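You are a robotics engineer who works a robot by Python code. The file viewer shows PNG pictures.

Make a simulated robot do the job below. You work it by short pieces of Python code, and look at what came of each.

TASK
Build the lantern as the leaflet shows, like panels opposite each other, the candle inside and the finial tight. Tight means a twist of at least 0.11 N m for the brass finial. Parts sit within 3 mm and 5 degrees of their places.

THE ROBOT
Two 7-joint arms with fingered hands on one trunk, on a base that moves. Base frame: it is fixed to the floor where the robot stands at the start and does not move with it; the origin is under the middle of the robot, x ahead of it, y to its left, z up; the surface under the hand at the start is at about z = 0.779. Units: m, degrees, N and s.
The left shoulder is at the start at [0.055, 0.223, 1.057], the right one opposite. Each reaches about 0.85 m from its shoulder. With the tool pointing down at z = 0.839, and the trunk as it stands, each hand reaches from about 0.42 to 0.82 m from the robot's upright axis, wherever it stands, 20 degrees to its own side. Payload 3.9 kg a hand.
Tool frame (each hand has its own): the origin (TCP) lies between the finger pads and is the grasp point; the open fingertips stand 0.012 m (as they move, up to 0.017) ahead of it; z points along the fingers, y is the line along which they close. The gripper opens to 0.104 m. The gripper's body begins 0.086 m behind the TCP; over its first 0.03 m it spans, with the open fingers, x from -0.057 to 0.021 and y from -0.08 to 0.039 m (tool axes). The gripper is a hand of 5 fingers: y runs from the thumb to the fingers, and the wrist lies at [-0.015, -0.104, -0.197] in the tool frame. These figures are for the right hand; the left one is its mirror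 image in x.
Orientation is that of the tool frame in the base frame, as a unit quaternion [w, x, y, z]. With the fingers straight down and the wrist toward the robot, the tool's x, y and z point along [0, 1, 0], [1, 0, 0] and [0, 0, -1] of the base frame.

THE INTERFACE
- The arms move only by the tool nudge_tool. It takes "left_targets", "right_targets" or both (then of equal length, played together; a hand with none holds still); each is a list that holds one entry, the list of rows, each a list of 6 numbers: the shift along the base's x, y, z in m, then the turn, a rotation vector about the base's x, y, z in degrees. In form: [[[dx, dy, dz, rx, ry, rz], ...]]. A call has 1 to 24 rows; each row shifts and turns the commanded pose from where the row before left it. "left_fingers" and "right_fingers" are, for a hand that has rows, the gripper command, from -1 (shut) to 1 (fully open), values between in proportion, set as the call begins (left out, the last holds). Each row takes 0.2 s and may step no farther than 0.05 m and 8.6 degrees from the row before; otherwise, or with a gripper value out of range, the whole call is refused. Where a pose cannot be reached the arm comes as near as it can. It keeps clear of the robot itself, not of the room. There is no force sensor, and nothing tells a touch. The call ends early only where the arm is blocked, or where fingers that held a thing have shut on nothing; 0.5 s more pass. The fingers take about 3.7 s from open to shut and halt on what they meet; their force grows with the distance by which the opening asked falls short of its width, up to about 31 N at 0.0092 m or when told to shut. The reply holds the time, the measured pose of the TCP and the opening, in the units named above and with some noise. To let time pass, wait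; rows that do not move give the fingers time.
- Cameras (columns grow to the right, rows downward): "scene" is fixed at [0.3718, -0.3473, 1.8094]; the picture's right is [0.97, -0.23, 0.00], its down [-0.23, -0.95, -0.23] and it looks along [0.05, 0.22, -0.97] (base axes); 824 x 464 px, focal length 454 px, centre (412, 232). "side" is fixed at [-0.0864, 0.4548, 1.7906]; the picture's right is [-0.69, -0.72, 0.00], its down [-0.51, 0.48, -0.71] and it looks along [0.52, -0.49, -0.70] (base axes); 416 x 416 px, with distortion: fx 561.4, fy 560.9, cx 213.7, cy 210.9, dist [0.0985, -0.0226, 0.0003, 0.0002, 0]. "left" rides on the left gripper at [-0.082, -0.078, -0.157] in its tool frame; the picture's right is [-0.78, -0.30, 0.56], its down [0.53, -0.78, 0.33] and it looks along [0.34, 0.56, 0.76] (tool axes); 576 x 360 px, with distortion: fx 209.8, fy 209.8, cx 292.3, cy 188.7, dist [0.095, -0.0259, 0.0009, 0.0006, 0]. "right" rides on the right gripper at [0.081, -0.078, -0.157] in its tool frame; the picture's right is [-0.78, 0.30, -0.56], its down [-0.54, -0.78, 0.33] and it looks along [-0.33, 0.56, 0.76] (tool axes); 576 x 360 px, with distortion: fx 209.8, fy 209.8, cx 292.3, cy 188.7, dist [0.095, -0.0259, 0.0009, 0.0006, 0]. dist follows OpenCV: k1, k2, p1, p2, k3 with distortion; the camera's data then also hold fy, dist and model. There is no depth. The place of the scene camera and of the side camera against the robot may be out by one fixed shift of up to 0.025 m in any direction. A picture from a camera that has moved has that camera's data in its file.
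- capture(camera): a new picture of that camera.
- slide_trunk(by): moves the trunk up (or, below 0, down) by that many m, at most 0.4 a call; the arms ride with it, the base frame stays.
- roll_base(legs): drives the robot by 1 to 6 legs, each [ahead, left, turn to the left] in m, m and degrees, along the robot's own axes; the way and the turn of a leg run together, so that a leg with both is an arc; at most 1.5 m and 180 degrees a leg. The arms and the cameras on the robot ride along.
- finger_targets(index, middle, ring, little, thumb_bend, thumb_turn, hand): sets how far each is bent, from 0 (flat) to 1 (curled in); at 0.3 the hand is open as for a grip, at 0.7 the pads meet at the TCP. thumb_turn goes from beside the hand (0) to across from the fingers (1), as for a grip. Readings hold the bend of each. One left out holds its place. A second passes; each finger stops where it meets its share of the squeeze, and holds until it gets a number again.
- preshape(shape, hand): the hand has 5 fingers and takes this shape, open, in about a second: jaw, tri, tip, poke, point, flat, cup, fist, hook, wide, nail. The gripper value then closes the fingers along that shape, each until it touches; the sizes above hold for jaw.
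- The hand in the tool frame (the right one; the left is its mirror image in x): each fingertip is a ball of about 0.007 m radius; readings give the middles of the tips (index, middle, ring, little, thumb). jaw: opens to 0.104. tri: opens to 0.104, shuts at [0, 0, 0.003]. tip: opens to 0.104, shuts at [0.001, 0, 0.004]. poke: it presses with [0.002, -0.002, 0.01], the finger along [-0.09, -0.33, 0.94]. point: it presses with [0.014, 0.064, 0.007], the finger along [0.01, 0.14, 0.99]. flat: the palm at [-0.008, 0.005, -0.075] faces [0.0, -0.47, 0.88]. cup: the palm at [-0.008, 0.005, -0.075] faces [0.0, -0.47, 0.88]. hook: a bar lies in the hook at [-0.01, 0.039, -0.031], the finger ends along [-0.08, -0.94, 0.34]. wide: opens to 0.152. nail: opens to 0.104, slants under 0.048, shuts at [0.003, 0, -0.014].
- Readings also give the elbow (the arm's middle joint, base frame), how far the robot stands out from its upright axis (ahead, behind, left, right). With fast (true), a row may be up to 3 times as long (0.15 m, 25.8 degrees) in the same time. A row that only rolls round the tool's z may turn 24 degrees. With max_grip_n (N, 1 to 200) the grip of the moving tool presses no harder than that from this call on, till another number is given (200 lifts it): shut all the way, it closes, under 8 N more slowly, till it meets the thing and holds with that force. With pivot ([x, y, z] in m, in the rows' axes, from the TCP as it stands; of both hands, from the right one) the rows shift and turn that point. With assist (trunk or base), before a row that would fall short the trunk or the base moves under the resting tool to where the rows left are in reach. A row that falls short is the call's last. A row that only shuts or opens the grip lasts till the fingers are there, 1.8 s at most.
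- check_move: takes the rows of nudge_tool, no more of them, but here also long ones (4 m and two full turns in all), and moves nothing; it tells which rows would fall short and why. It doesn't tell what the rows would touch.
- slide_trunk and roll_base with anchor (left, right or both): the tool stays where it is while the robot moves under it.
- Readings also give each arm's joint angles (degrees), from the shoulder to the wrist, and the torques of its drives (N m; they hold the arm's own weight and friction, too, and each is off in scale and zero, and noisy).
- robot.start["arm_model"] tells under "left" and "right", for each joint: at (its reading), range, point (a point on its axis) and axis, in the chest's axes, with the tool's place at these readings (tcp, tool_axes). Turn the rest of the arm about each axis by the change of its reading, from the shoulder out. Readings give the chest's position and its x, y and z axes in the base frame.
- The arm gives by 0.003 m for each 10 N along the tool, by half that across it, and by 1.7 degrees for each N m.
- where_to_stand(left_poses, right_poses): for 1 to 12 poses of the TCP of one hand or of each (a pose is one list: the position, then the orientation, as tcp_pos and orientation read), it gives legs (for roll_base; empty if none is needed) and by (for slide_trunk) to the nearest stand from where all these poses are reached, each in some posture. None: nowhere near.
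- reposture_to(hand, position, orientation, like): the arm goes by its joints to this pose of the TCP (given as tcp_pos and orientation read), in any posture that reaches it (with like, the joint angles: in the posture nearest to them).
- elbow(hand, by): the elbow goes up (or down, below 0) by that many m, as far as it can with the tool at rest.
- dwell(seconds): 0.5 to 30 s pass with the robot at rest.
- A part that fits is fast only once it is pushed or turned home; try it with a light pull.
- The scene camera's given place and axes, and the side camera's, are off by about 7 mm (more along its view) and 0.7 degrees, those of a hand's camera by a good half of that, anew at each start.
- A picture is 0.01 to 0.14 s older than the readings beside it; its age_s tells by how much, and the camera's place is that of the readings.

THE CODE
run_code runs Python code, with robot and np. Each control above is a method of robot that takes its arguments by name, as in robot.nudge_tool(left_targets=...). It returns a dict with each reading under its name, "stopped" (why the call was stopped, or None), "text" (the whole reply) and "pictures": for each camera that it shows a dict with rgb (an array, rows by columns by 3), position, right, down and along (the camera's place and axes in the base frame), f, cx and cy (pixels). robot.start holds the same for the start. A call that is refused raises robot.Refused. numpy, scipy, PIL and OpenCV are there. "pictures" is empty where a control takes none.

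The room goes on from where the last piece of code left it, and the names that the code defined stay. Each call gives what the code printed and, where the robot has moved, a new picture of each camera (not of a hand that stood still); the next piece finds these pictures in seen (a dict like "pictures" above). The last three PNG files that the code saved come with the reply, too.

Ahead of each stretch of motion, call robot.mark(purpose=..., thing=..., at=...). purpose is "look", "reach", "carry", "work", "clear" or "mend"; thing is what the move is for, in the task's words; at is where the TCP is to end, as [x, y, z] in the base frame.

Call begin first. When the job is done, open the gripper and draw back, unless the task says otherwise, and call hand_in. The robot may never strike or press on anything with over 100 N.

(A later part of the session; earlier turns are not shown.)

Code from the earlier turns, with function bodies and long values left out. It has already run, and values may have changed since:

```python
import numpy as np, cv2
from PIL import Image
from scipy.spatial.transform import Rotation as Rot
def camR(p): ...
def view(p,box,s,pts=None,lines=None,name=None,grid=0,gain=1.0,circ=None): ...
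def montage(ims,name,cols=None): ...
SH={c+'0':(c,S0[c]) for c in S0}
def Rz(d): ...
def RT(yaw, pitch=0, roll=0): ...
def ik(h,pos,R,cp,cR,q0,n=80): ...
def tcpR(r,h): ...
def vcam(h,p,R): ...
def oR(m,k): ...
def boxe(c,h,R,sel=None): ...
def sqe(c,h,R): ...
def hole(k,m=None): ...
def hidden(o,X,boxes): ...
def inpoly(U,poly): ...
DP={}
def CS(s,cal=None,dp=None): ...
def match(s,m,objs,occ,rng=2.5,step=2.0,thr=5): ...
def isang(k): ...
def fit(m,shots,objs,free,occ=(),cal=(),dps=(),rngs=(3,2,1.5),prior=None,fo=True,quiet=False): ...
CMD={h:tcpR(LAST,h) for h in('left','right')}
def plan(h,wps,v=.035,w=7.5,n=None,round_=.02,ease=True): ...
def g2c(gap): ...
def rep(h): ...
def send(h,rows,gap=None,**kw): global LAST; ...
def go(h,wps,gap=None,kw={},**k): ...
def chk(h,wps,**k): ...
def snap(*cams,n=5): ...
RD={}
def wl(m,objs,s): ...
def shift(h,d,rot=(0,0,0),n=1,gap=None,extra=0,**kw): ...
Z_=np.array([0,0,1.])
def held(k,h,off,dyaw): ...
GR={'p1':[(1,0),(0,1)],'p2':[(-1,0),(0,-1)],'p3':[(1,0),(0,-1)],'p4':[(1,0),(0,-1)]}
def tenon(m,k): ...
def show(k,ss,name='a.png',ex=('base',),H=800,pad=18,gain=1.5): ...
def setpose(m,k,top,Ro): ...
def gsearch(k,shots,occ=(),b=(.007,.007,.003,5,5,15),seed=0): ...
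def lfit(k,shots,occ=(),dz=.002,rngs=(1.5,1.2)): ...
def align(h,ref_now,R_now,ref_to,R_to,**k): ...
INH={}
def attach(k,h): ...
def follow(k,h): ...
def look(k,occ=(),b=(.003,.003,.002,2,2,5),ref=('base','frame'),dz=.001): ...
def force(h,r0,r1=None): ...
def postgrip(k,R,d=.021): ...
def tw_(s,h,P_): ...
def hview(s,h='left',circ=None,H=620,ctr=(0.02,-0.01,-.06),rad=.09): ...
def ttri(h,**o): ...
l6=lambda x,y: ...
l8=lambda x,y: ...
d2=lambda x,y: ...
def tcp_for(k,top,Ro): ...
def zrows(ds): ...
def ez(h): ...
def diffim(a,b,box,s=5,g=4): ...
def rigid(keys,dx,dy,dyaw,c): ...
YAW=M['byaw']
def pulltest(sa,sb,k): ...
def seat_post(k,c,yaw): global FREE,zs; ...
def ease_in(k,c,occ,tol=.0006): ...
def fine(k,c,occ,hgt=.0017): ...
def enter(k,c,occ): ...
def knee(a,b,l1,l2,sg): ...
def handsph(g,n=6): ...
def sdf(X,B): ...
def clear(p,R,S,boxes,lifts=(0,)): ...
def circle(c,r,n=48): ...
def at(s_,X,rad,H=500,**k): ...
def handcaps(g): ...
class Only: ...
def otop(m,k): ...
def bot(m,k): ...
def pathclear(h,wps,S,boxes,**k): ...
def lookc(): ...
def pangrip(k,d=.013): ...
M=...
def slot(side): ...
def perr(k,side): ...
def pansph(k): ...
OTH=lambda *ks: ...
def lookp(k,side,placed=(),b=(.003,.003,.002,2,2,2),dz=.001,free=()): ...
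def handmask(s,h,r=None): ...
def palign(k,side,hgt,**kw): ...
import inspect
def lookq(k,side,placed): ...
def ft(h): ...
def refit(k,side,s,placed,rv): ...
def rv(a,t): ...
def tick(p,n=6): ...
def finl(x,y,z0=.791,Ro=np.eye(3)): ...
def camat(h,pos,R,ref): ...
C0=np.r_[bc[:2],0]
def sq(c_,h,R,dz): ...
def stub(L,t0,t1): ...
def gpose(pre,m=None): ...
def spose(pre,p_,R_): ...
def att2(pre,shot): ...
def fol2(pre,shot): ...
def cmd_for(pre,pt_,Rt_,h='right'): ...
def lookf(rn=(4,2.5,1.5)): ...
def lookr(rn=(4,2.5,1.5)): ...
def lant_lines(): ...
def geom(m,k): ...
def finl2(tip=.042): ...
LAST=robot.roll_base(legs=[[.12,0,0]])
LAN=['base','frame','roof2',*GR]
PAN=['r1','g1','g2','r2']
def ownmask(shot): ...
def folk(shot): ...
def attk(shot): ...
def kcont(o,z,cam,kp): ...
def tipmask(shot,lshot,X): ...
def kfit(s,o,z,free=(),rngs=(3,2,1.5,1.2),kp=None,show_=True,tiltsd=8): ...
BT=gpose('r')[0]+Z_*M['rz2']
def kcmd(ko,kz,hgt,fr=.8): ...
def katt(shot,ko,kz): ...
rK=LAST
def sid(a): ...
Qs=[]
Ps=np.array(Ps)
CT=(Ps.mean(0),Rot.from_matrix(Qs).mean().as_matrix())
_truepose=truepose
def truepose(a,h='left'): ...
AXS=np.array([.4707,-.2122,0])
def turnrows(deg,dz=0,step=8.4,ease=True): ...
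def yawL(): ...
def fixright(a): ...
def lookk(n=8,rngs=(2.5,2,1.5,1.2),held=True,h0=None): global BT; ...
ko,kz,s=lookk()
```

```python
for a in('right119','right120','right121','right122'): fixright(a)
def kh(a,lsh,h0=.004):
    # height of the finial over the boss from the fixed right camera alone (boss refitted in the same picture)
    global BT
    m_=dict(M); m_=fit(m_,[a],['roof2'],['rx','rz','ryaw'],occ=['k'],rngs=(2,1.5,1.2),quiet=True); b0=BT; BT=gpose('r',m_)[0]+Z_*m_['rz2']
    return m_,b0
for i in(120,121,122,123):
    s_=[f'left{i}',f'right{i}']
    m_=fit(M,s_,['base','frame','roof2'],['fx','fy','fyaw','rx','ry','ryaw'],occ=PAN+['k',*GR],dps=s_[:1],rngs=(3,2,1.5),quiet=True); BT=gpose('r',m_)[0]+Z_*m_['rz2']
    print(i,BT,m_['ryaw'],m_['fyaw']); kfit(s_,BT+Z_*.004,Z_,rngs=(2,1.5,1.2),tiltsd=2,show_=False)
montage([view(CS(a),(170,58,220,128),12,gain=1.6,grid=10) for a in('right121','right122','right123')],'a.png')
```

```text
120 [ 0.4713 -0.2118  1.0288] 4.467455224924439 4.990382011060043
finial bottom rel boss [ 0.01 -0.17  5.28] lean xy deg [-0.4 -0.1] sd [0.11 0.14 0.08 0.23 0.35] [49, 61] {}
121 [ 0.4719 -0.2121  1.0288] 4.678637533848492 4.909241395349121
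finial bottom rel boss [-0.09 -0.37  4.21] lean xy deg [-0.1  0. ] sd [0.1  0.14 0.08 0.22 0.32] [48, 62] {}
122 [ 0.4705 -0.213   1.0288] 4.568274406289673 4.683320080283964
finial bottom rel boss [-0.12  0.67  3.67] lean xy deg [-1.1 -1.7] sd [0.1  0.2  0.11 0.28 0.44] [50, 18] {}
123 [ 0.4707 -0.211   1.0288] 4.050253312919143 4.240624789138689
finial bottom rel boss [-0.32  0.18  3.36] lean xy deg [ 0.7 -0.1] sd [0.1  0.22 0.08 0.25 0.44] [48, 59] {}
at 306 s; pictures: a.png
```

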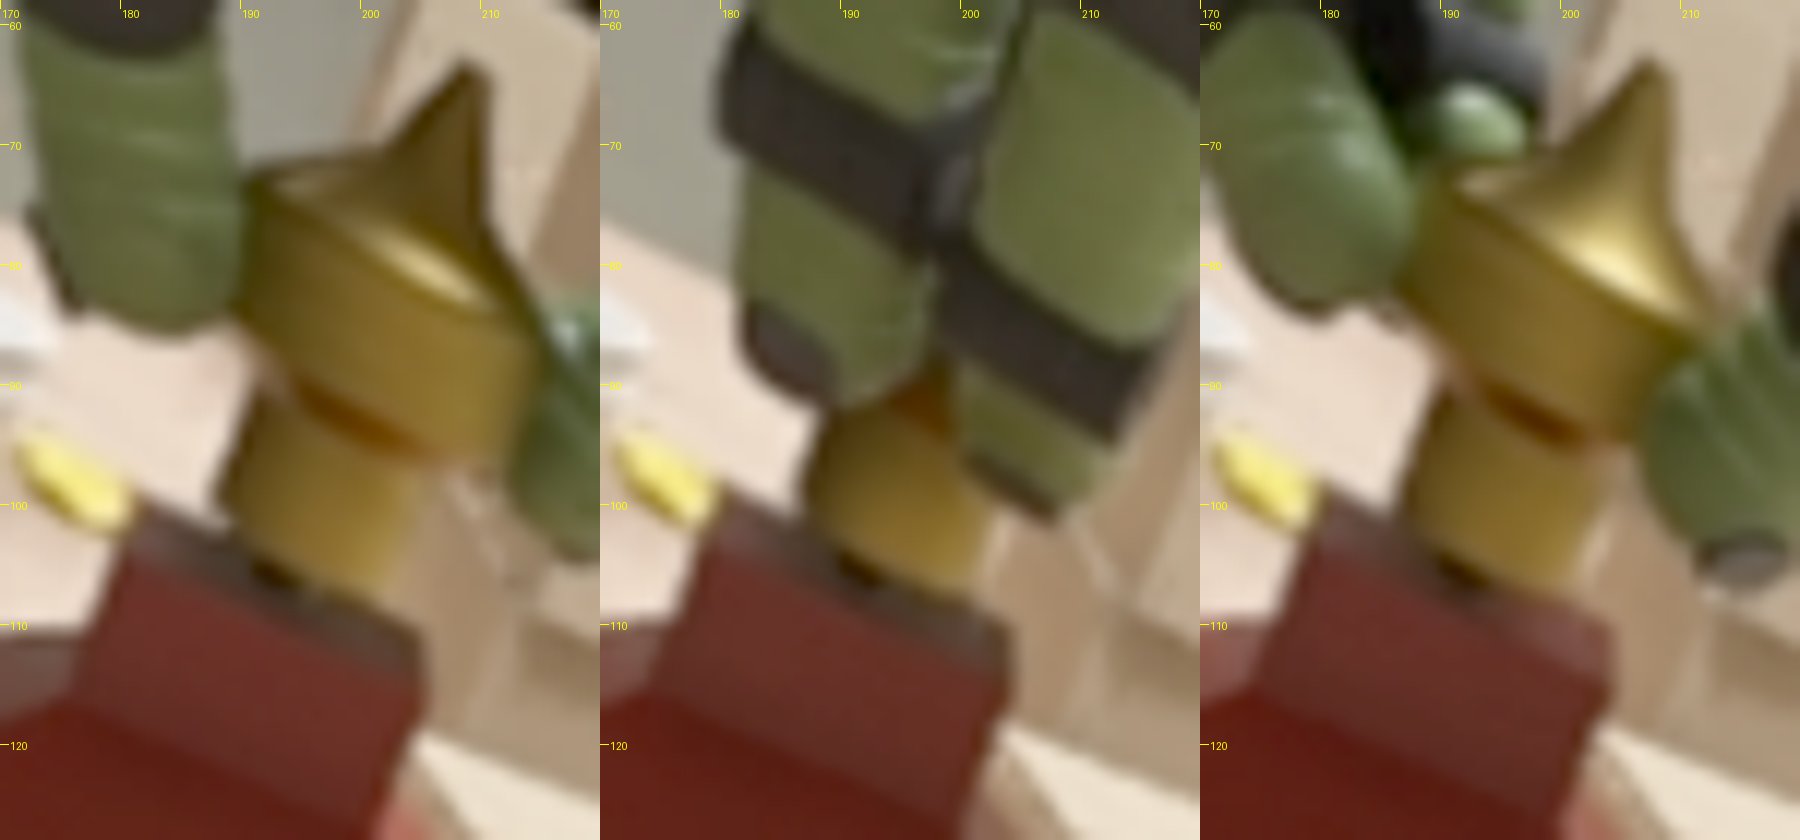

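```python
def rollrows(deg,step=20):
    n=int(np.ceil(abs(deg)/step+1)); wt=np.ones(n)
    if n>2: wt[0]=wt[-1]=.5
    return [[0.,0.,0.,0.,0.,float(deg*a)] for a in wt/wt.sum()]
robot.mark(purpose='work',thing='finial',at=[float(AXS[0]),float(AXS[1]),1.056])
send('left',zrows([.003]))
send('left',[[0.]*6],gap=.036); ft('left')
YL=-210.
rows=plan('left',[(AXS+Z_*1.0578,RT(YL+14))],n=2); YL+=14
rows+=rollrows(35-YL); YL=35.
print(robot.check_move(left_targets=[rows])['text'][:200])
send('left',rows)
rK=LAST
ko,kz,s=lookk(h0=.0034)
```

```text
left t 306.4 tcp [ 0.4694 -0.2128  1.0557] err mm [-0.3 -0.1 -0.4] rot [0.08 0.85 0.8 ] gap 0.0153 stopped None
   q [91.0, -12.3, -92.2, 67.7, 123.3, -112.6, -123.0] tq [16.52, -0.27, 6.12, -1.51, 0.24, -1.0, -0.11]
left t 308.0 tcp [ 0.4699 -0.2127  1.0557] err mm [ 0.2 -0.  -0.4] rot [0.02 0.94 0.9 ] gap 0.0364 stopped None
   q [91.0, -12.4, -92.3, 67.4, 123.2, -112.8, -123.1] tq [16.71, -0.96, 5.72, -2.01, 0.09, -0.82, -0.19]
0.0364 [[-9.1, 25.1, 3.9], [8.9, 25.0, 3.7], [25.3, -5.3, -58.9], [36.5, -8.7, -62.2], [-0.3, -26.5, 3.0]]
every row is in reach
left fingertips at the last pose, as now bent (base frame): [[0.495, -0.205, 1.053], [0.485, -0.19, 1.053], [0.45, -0.196, 1.115], [0.441, -0.189, 1.119], [0.449, -0.227, 1.054]]
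left t 311.7 tcp [ 0.4698 -0.2117  1.0572] err mm [-0.9  0.5 -0.6] rot [ 0.25 -0.26  0.74] gap 0.0364 stopped None
   q [98.5, -11.0, -95.4, 105.0, 77.3, -113.7, 148.4] tq [14.6, -0.12, 5.82, -2.4, -0.88, -1.01, -0.17]
shots ['left124', 'right124']
base [1.  0.9] -0.25  frame [0.1 1.1] -0.16  roof [0.6 1.9] -0.56
finial bottom rel boss [-0.17 -0.9   3.86] lean xy deg [ 0.1 -0.1] sd [0.09 0.14 0.08 0.22 0.34] [57, 82] {}
in hand [ 0.4 -0.5 25.2] [-0.   0.5]
true tcp - cmd [ 0.6 -0.4  0.1] tcp above boss 29.08
at 312 s; pictures: scene, left, side, a.png
```

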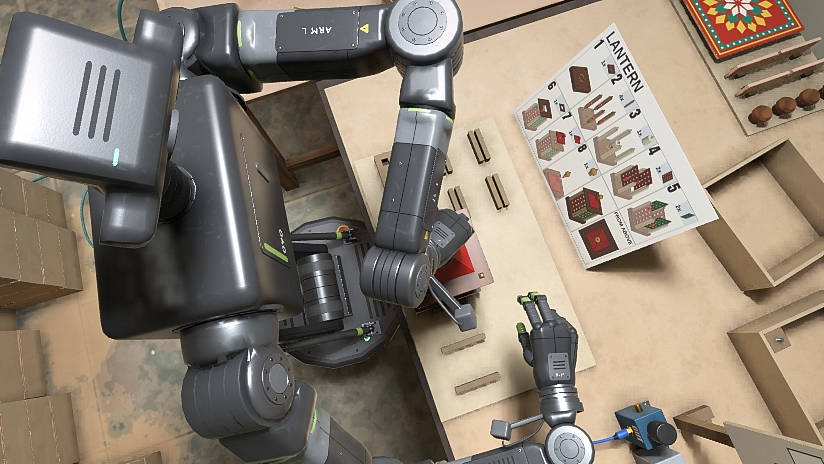

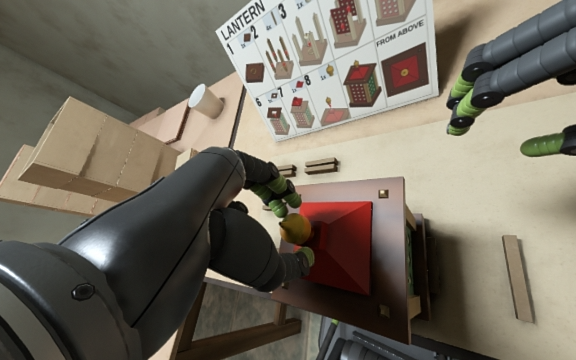

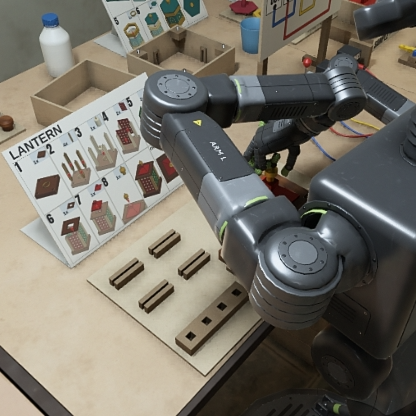

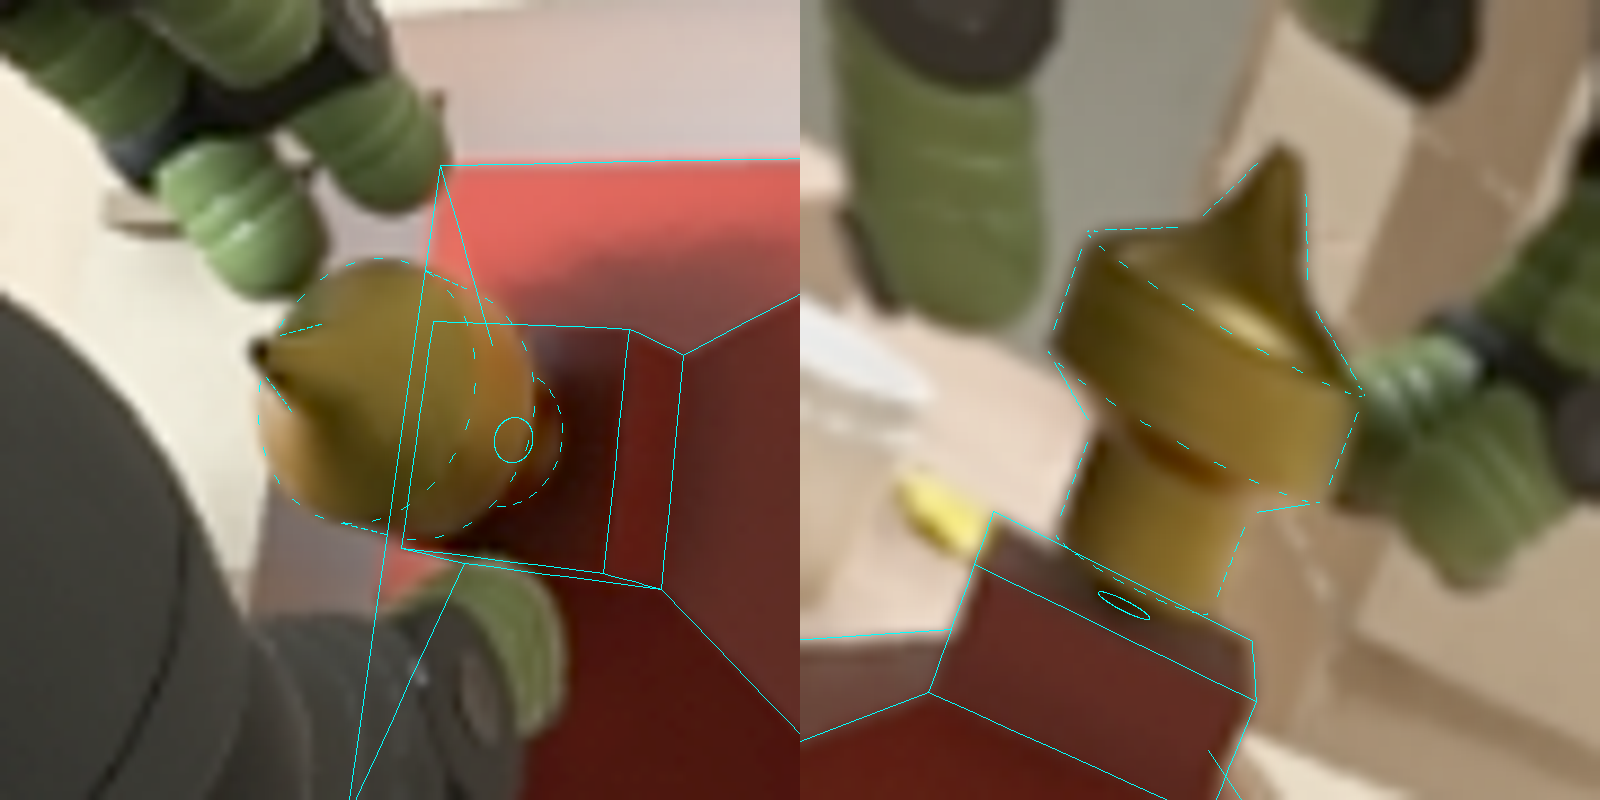

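```python
send('left',[[0.]*6],gap=0,max_grip_n=12); ft('left')
send('left',zrows([-.0025])+rollrows(-245,step=15)); YL-=245; ft('left')
ko,kz,s=lookk(h0=.0032)
montage([view(CS(a),(170,58,220,128),12,gain=1.6,grid=10) for a in('right123','right124',s[1])],'b.png')
```

```text
left t 313.2 tcp [ 0.4698 -0.2119  1.057 ] err mm [-0.9  0.3 -0.8] rot [ 0.46 -0.37  0.59] gap 0.0195 stopped None
   q [98.5, -11.1, -95.5, 104.9, 77.3, -113.6, 148.2] tq [14.64, -0.09, 6.26, -2.37, -0.81, -0.94, -0.17]
0.0195 [[-8.7, 14.8, 3.9], [8.7, 15.3, 4.3], [25.1, -7.1, -60.0], [35.7, -7.9, -65.7], [0.4, -19.1, 2.6]]
left t 317.6 tcp [ 0.4701 -0.2137  1.0562] err mm [-0.6 -1.5  0.9] rot [-0.05  0.77  0.67] gap 0.0196 stopped None
   q [91.0, -10.8, -91.2, 69.9, 122.3, -111.1, -123.0] tq [14.67, -1.23, 4.82, -2.34, -0.24, -0.47, -0.24]
0.0196 [[-9.7, 16.8, 4.0], [8.7, 15.3, 4.3], [24.9, -5.1, -66.0], [36.9, -5.4, -70.5], [0.4, -19.1, 2.6]]
shots ['left125', 'right125']
base [0.1 0.4] 0.02  frame [0.3 1.1] -0.44  roof [0.4 1.5] -0.99
finial bottom rel boss [-0.22  0.26  2.59] lean xy deg [ 0.4 -0.1] sd [0.11 0.2  0.07 0.26 0.39] [46, 65] {}
in hand [-0.3 -0.7 24.6] [0.4 0.2]
true tcp - cmd [-0.6  0.7  0.7] tcp above boss 27.18
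at 318 s; pictures: scene, left, side, a.png, b.png
```

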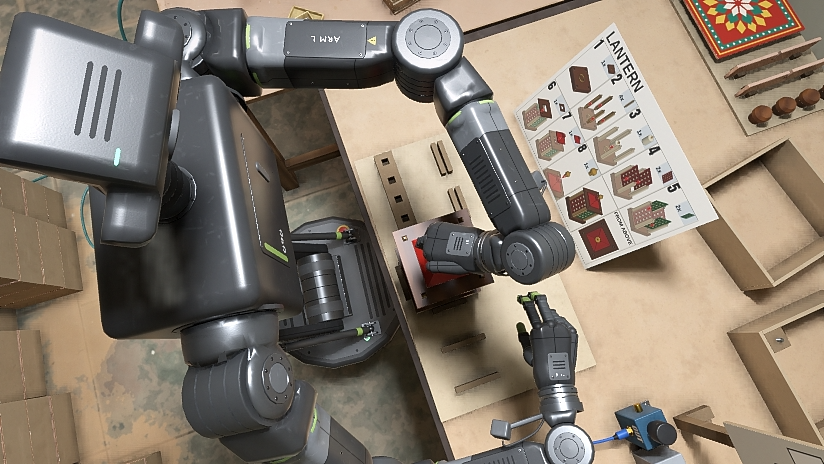

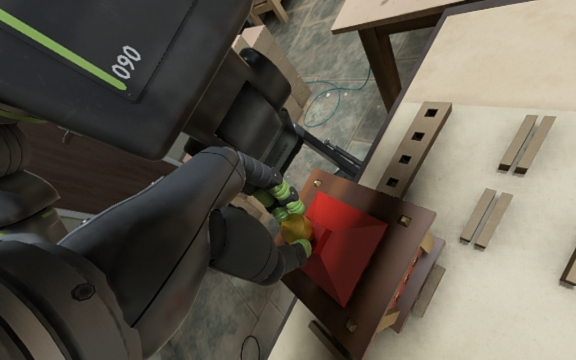

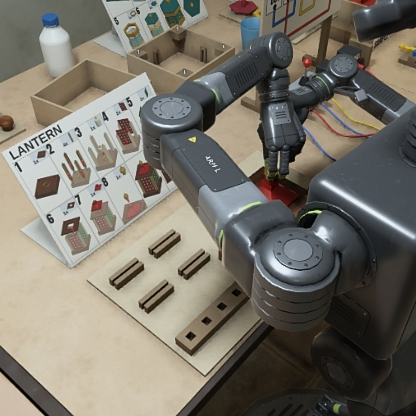

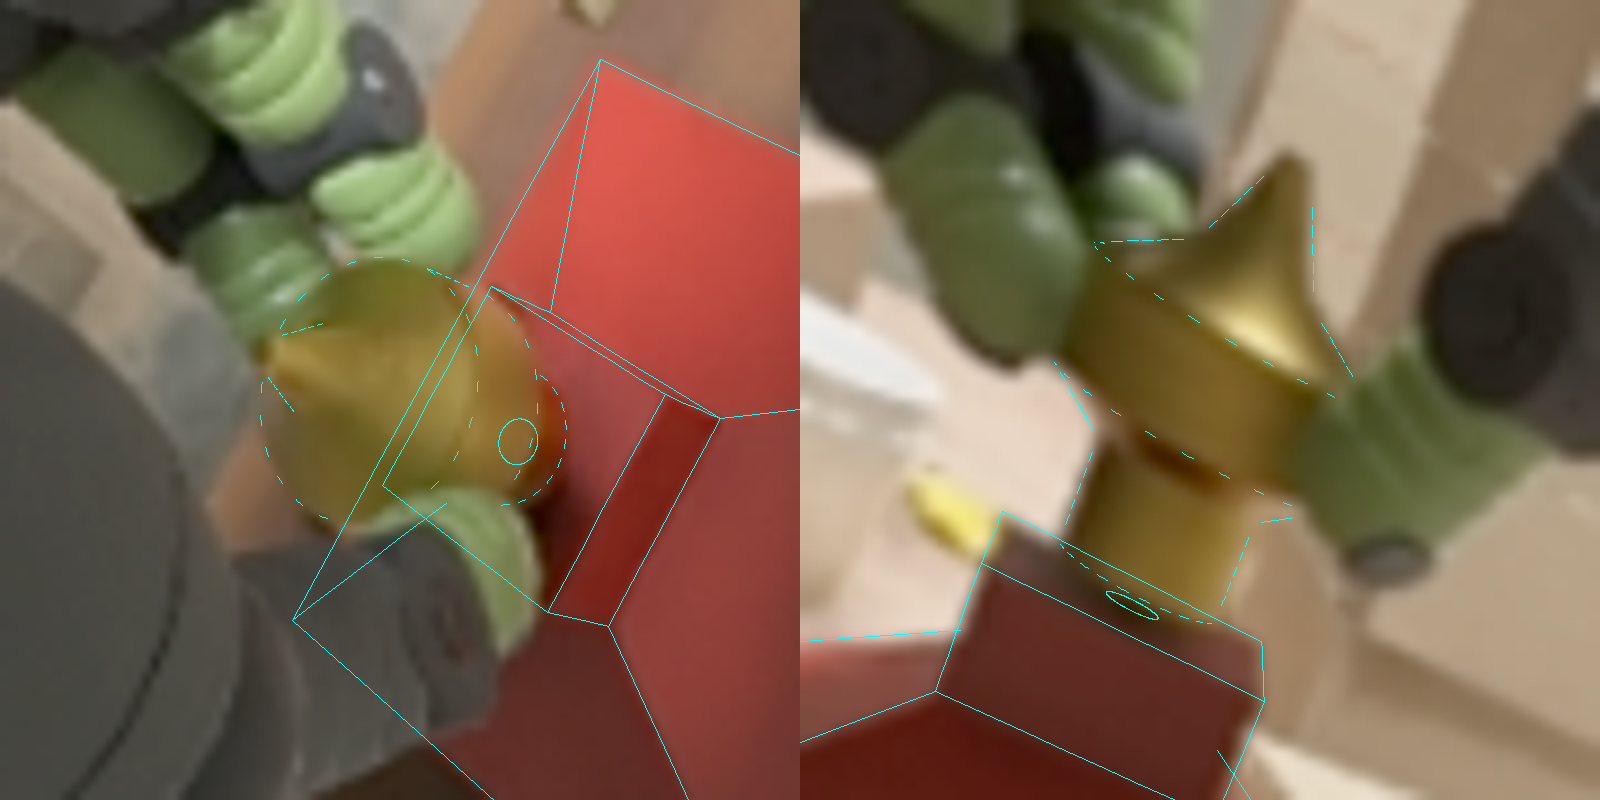

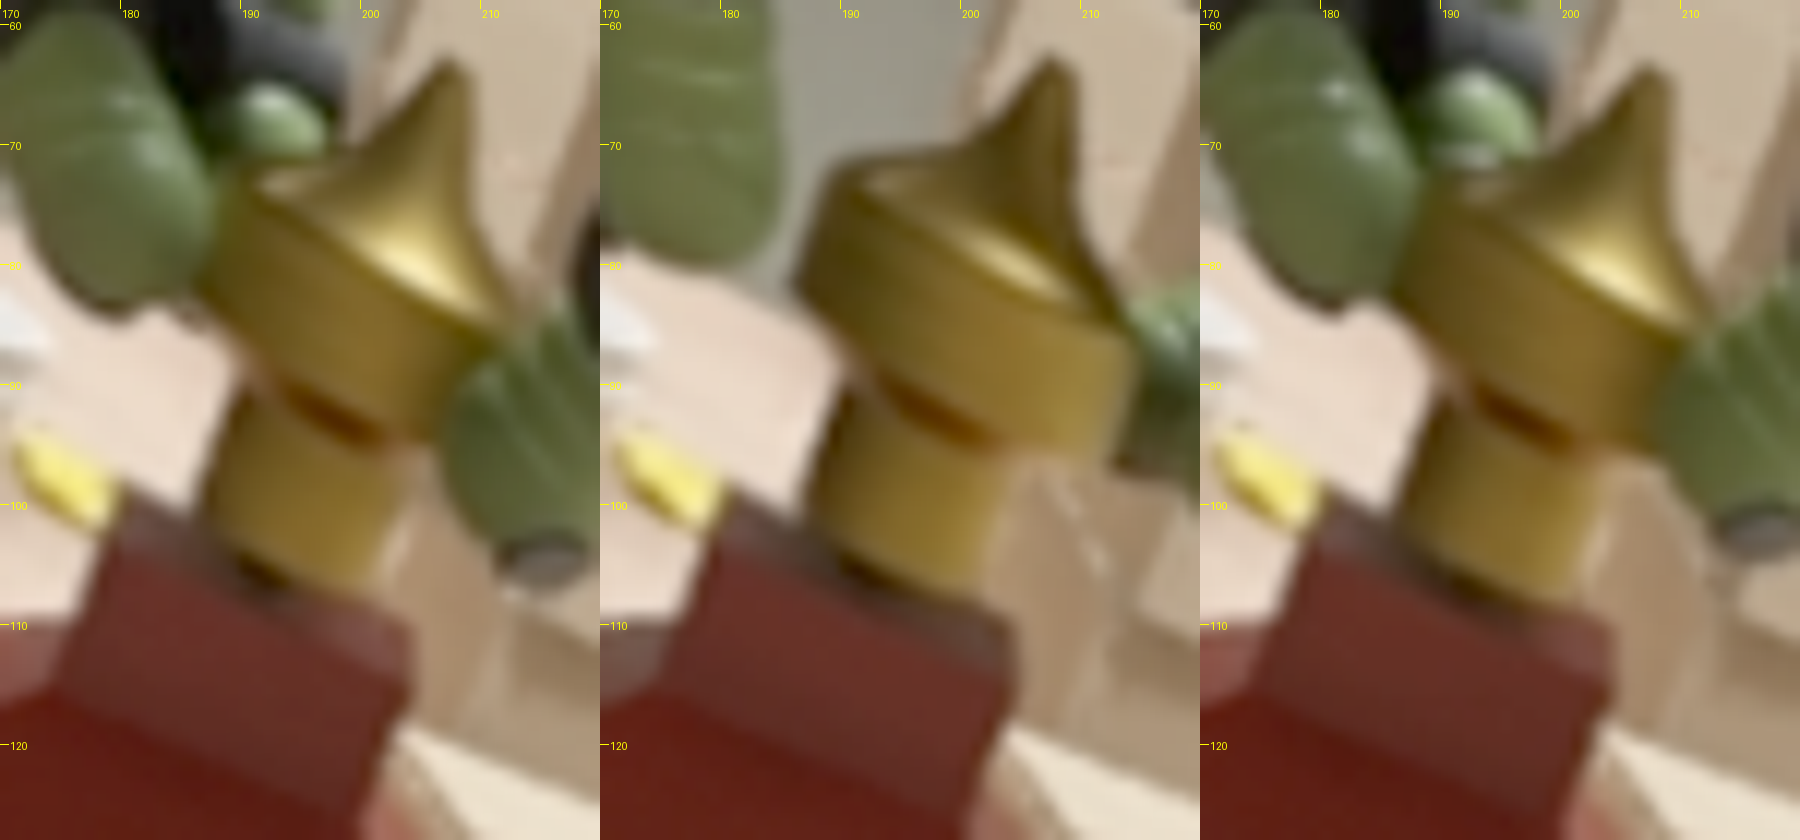

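```python
LOG=[(125,LAST)]
def back():
    global YL
    send('left',[[0.]*6],gap=.035)
    send('left',rollrows(35-YL,step=21)); YL=35.
def stroke(deg,grip=12,dz=-.0008,step=15):
    global YL
    if grip: send('left',[[0.]*6],gap=0,max_grip_n=grip); ft('left')
    send('left',[[0,0,dz,0,0,-7.]]+rollrows(-(deg-7),step=step)); YL-=deg; ft('left')
back(); stroke(245)
force('left',LOG[0][1])
ko,kz,s=lookk(h0=.0019); LOG.append((sid(s[0]),LAST))
montage([view(CS(a),(170,58,220,128),12,gain=1.6,grid=10) for a in('right123','right125',s[1])],'b.png')
```

```text
left t 319.1 tcp [ 0.471  -0.2119  1.0538] err mm [ 0.3  0.3 -1.5] rot [-0.    0.92  0.67] gap 0.0352 stopped None
   q [90.7, -10.8, -91.3, 69.9, 122.1, -111.1, -123.1] tq [16.71, -0.65, 5.93, -2.13, 0.11, -0.84, -0.16]
left t 322.4 tcp [ 0.4711 -0.2121  1.0547] err mm [ 0.4  0.1 -0.6] rot [ 0.35 -0.31  0.74] gap 0.0353 stopped None
   q [97.5, -11.0, -95.1, 104.8, 76.3, -114.4, 148.1] tq [14.56, -0.46, 5.52, -2.81, -0.83, -1.0, -0.2]
left t 323.9 tcp [ 0.4708 -0.2124  1.0542] err mm [ 0.1 -0.2 -1.1] rot [ 0.51 -0.26  0.49] gap 0.0193 stopped None
   q [97.5, -11.1, -95.2, 104.8, 76.3, -114.4, 147.9] tq [14.96, 0.3, 6.09, -2.43, -0.88, -1.19, -0.18]
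0.0193 [[-9.1, 16.6, 3.9], [9.6, 16.6, 4.0], [24.7, -6.5, -60.6], [34.3, -7.4, -67.3], [-0.4, -17.8, 3.4]]
left t 328.1 tcp [ 0.4697 -0.2128  1.054 ] err mm [-1.  -0.6 -0.5] rot [0.05 0.82 0.67] gap 0.0189 stopped None
   q [90.7, -10.7, -91.3, 70.2, 121.9, -110.9, -123.1] tq [17.2, -1.31, 6.47, -2.36, 0.22, -0.91, -0.16]
0.0189 [[-9.5, 15.2, 3.0], [9.6, 16.6, 4.0], [24.7, -5.0, -65.6], [37.0, -5.7, -71.5], [-0.4, -17.8, 3.4]]
   ext F [-0.   0.2 -7.1] T [-0.03  0.06  0.01]
shots ['left126', 'right126']
base [-0.1  0.6] 0.17  frame [-0.   1.3] -0.71  roof [-0.3  1.1] -2.26
finial bottom rel boss [-0.17  0.09  2.8 ] lean xy deg [-0.1 -0.3] sd [0.12 0.25 0.08 0.26 0.5 ] [37, 59] {}
in hand [ 0.7 -0.5 22.1] [0.8 0.7]
true tcp - cmd [-0.5  1.  -0.7] tcp above boss 24.95
at 328 s; pictures: scene, side, a.png, b.png
```

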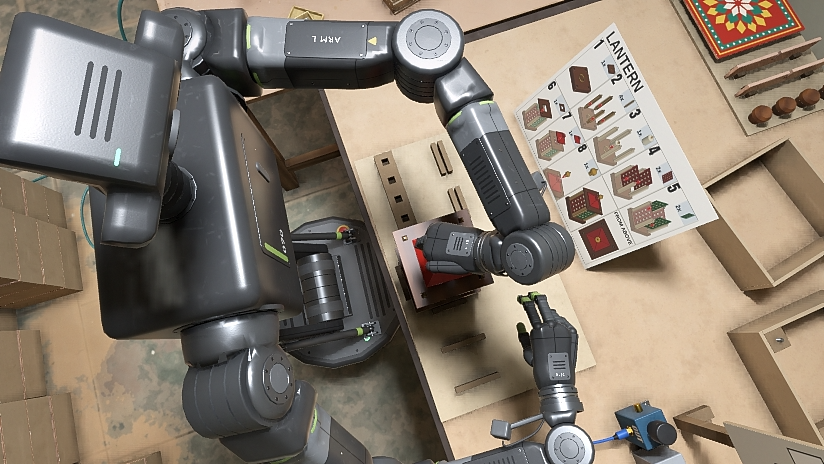

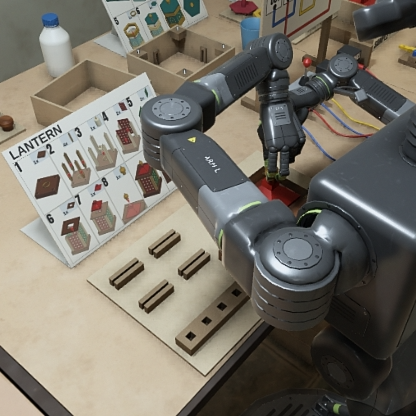

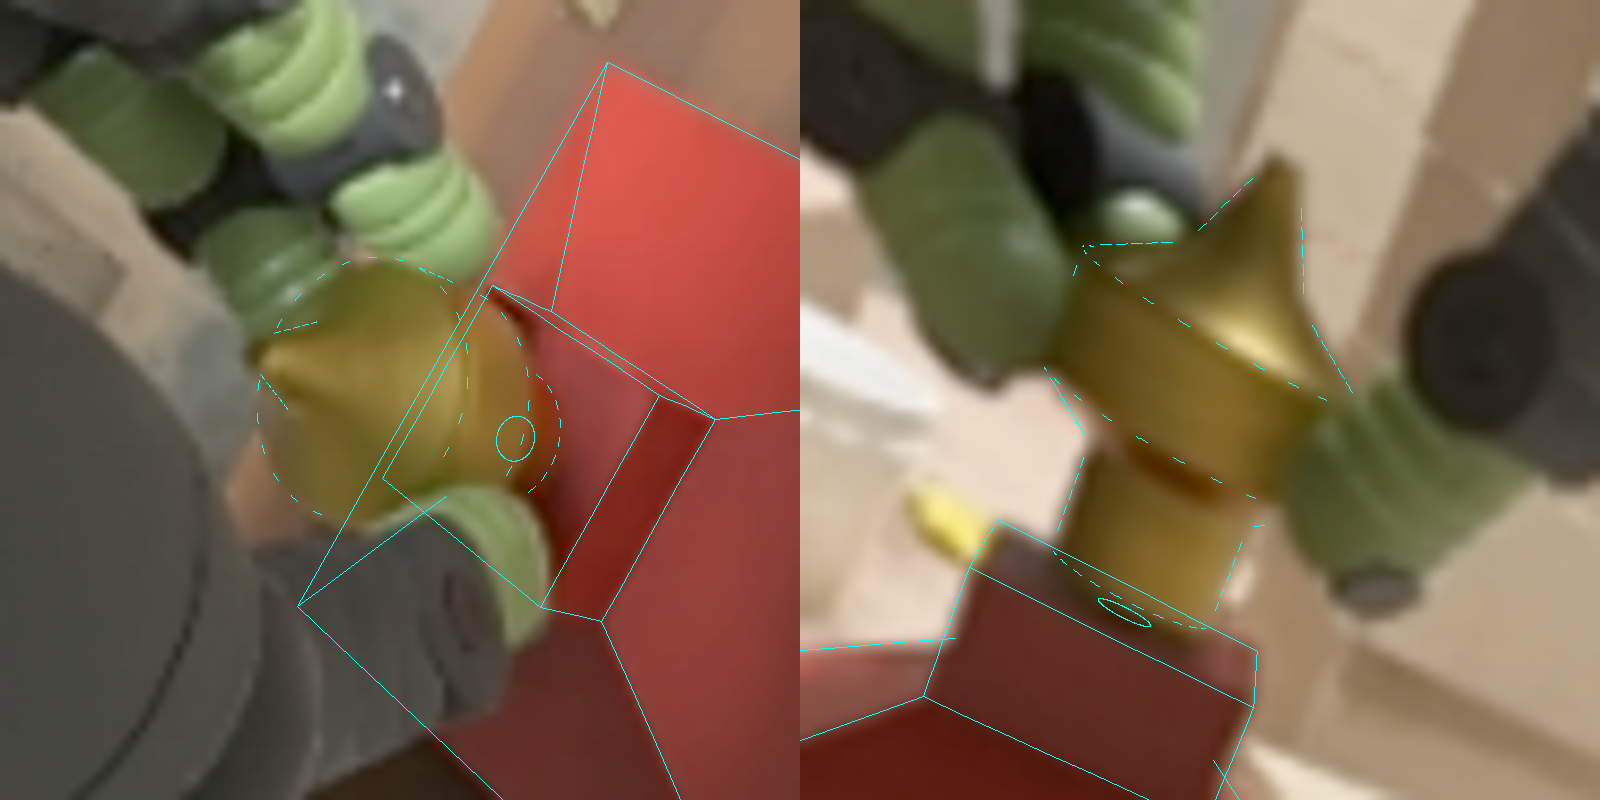

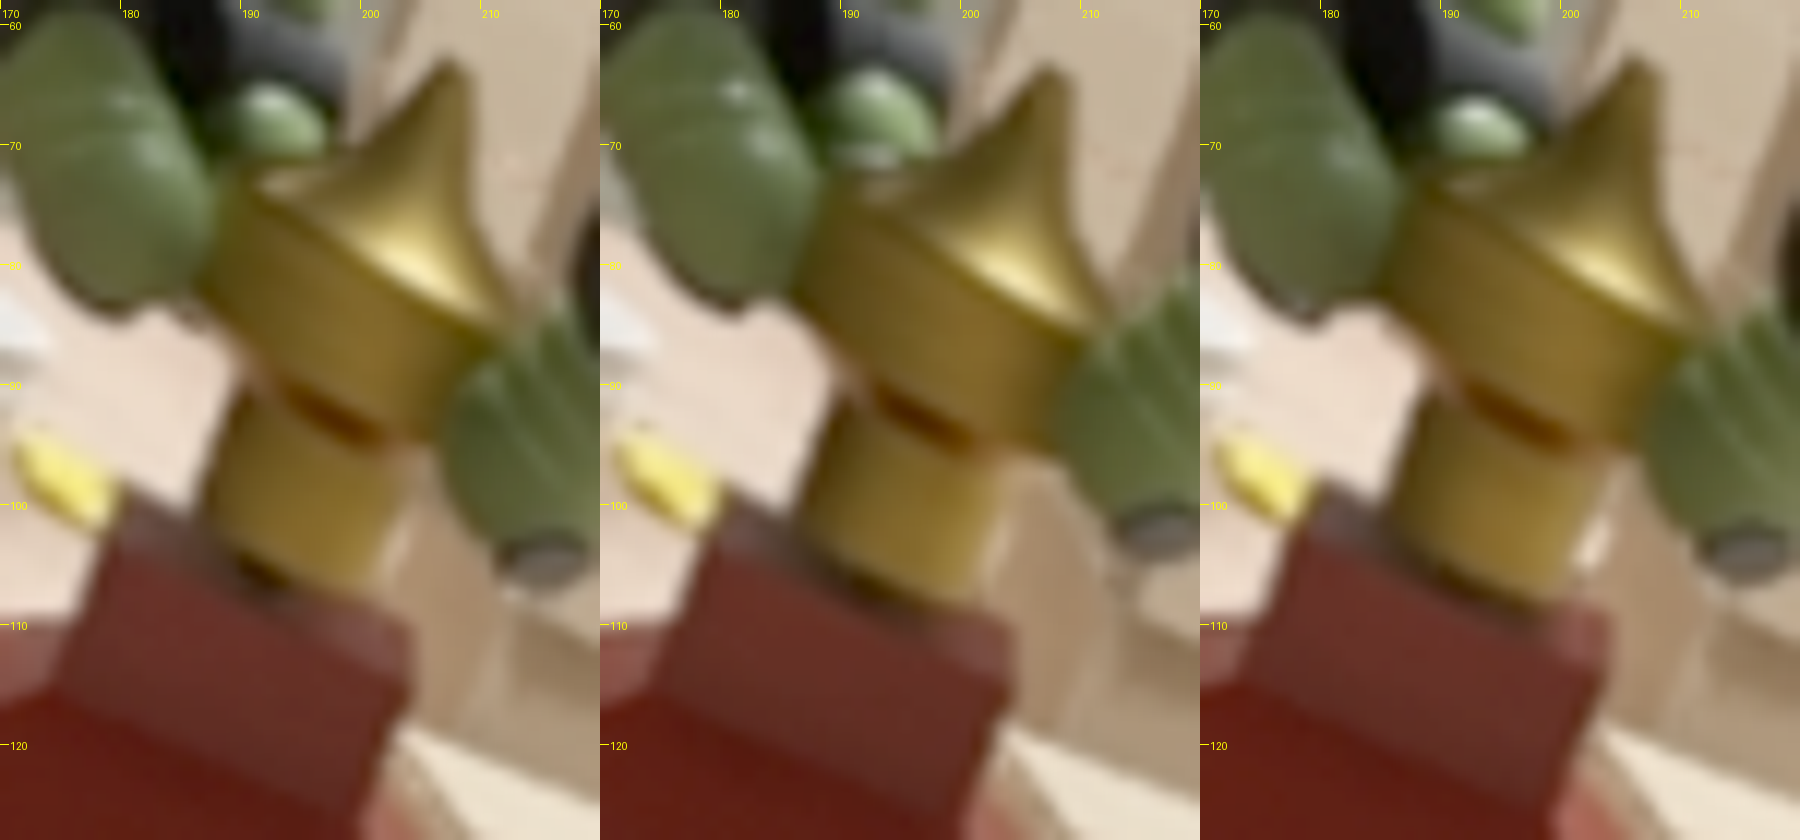

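```python
src=inspect.getsource(lookk).replace("'rx','ry','ryaw','bx'","'rx','ry','rz','ryaw','bx'").replace("round(M['ryaw']-YAW,2))","round(M['ryaw']-YAW,2),'lift',round(M['rz']*1000-984.45,2))")
exec(src)
ko,kz,s=lookk(h0=.0019)
send('left',zrows([-.0012]))
def back(h):
    global YL
    send('left',[[0.]*6],gap=.035)
    dz=1.0288+h+.0255-CMD['left'][0][2]
    send('left',[[0,0,float(dz),0,0,8.]]+rollrows(27-YL,step=21)); YL=35.
back(.002); stroke(245,dz=-.0028)
force('left',LOG[0][1])
ko,kz,s=lookk(h0=.0012); LOG.append((sid(s[0]),LAST))
montage([view(CS(a),(170,58,220,128),12,gain=1.6,grid=10) for a in('right123','right125',s[1])],'b.png')
```

```text
shots ['left127', 'right127']
base [-0.1  0.6] 0.18  frame [-0.  1.] -0.71  roof [-0.2  0.8] -2.21 lift 0.58
finial bottom rel boss [-0.37  0.17  2.25] lean xy deg [-0.  -0.4] sd [0.12 0.23 0.08 0.25 0.48] [40, 62] {}
in hand [ 0.7 -0.5 22.3] [0.8 0.6]
true tcp - cmd [-0.5  0.6 -0.6] tcp above boss 24.51
left t 328.5 tcp [ 0.4694 -0.213   1.0531] err mm [-1.3 -0.8 -0.2] rot [-0.09  0.61  0.67] gap 0.0189 stopped None
   q [90.6, -10.8, -91.3, 70.3, 121.8, -110.8, -122.9] tq [16.02, -1.99, 5.82, -2.19, 0.17, -0.62, -0.21]
left t 330.0 tcp [ 0.4696 -0.2131  1.0529] err mm [-1.1 -0.9 -0.4] rot [-0.09  0.61  0.67] gap 0.0348 stopped None
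   q [90.6, -10.8, -91.3, 70.1, 121.8, -110.8, -123.0] tq [16.77, -0.66, 5.84, -2.15, 0.08, -0.8, -0.18]
left t 333.6 tcp [ 0.471  -0.211   1.0556] err mm [ 0.3  1.2 -0.7] rot [ 0.51 -0.26  0.59] gap 0.0349 stopped None
   q [98.1, -11.2, -95.5, 104.9, 77.0, -113.9, 148.1] tq [14.49, -0.26, 5.52, -2.75, -0.83, -0.96, -0.22]
left t 335.3 tcp [ 0.4713 -0.2112  1.0557] err mm [ 0.6  1.  -0.6] rot [ 0.51 -0.26  0.59] gap 0.0199 stopped None
   q [98.2, -11.2, -95.5, 104.7, 77.1, -113.9, 148.1] tq [14.14, -0.2, 5.74, -2.58, -0.88, -0.95, -0.19]
0.0199 [[-8.7, 15.5, 4.6], [9.0, 15.0, 3.7], [25.4, -7.1, -59.8], [36.0, -6.4, -65.7], [-0.6, -19.0, 2.6]]
left t 339.3 tcp [ 0.4702 -0.2125  1.0547] err mm [-0.5 -0.3  1.2] rot [0.15 0.88 0.67] gap 0.0191 stopped None
   q [90.5, -10.9, -91.3, 69.9, 121.9, -111.1, -123.0] tq [16.26, -0.99, 4.77, -2.26, -0.27, -0.73, -0.27]
0.0191 [[-8.6, 14.4, 4.2], [9.6, 14.0, 3.3], [25.2, -4.1, -66.0], [37.4, -4.6, -70.5], [-0.6, -19.0, 2.6]]
   ext F [-0.3 -0.9 -1.8] T [0.07 0.1  0.08]
shots ['left128', 'right128']
base [1. 1.] -0.77  frame [0.8 1.2] -1.72  roof [0.9 0.9] -3.28 lift 0.14
finial bottom rel boss [-0.65  0.54  1.45] lean xy deg [ 0.3 -1.2] sd [0.11 0.23 0.08 0.24 0.42] [44, 63] {}
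in hand [-0.4 -0.8 24.6] [1.  0.1]
true tcp - cmd [-0.6  0.1  1.6] tcp above boss 26.1
at 339 s; pictures: scene, side, a.png, b.png
```

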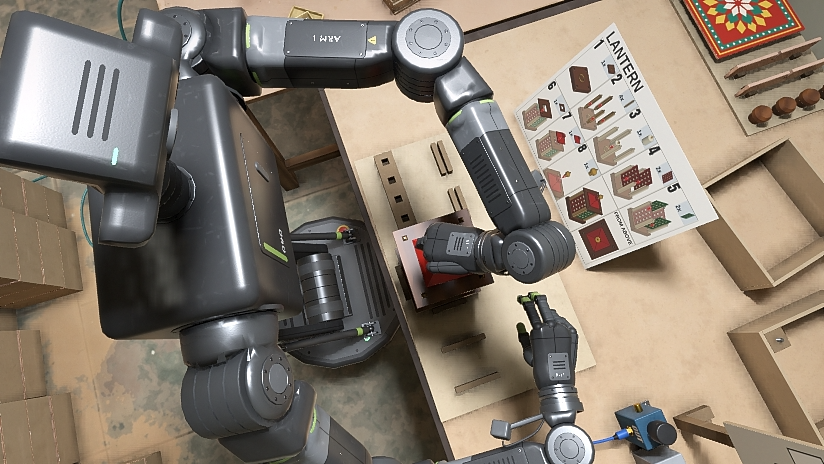

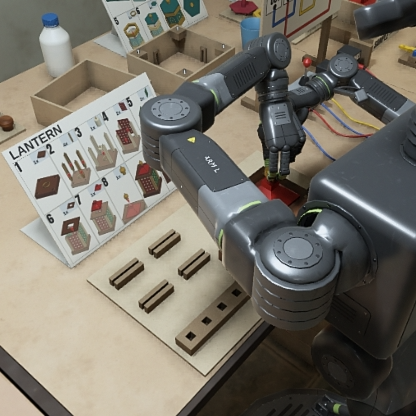

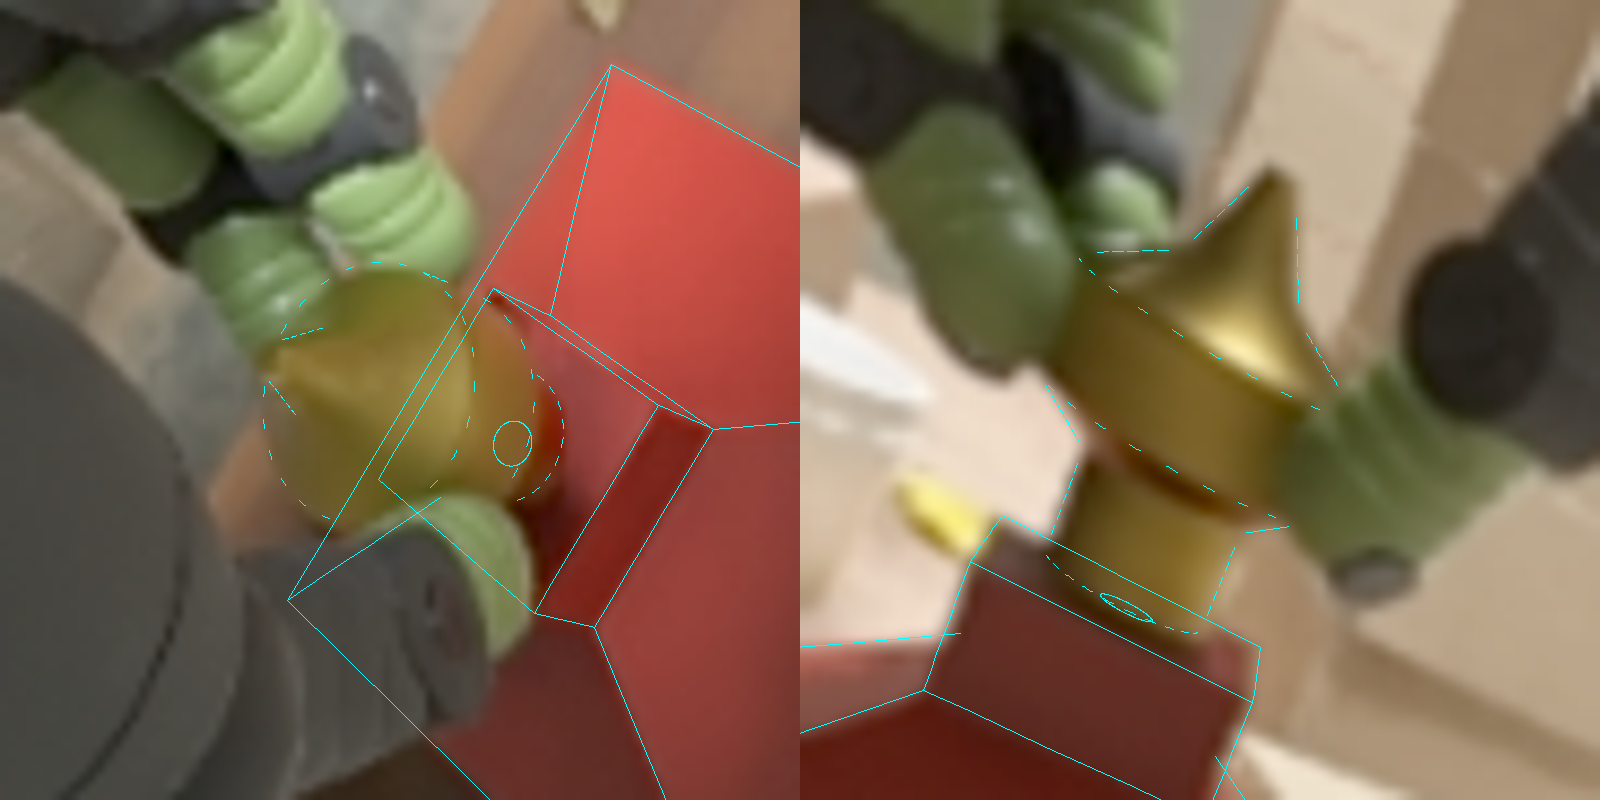

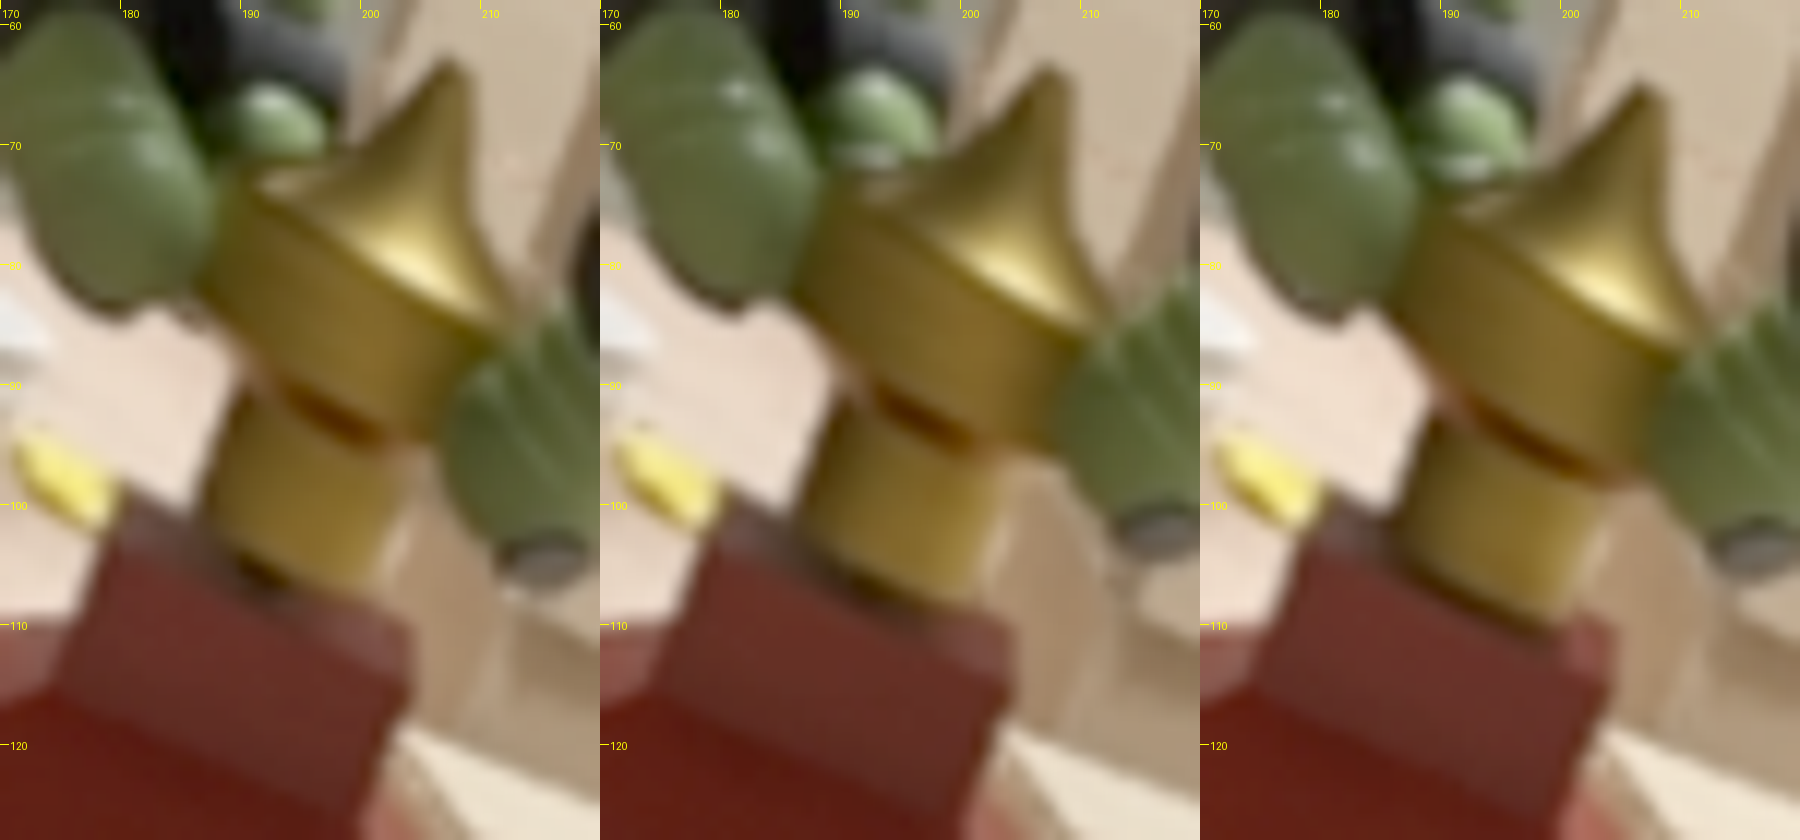

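```python
r_=robot.capture(camera='right'); print(list(r_.keys())); print(r_['text'][:300])
for i in range(3):
    r_=robot.capture(camera='right'); print(r_.get('left_joint torques'),r_.get('time_s'))
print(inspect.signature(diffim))
montage([view(CS(a),(0,60,280,340),3,gain=1.3,grid=20) for a in('right125','right128')],'a.png')
A_=SH['right125'][1]['rgb'].astype(float);B_=SH['right128'][1]['rgb'].astype(float)
Image.fromarray(np.clip(128+3*(B_-A_),0,255).astype(np.uint8)[40:350,:330]).resize((990,930),Image.BICUBIC).save('b.png')
```

```text
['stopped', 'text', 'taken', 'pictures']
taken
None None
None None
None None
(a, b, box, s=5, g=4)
at 339 s; pictures: a.png, b.png
```

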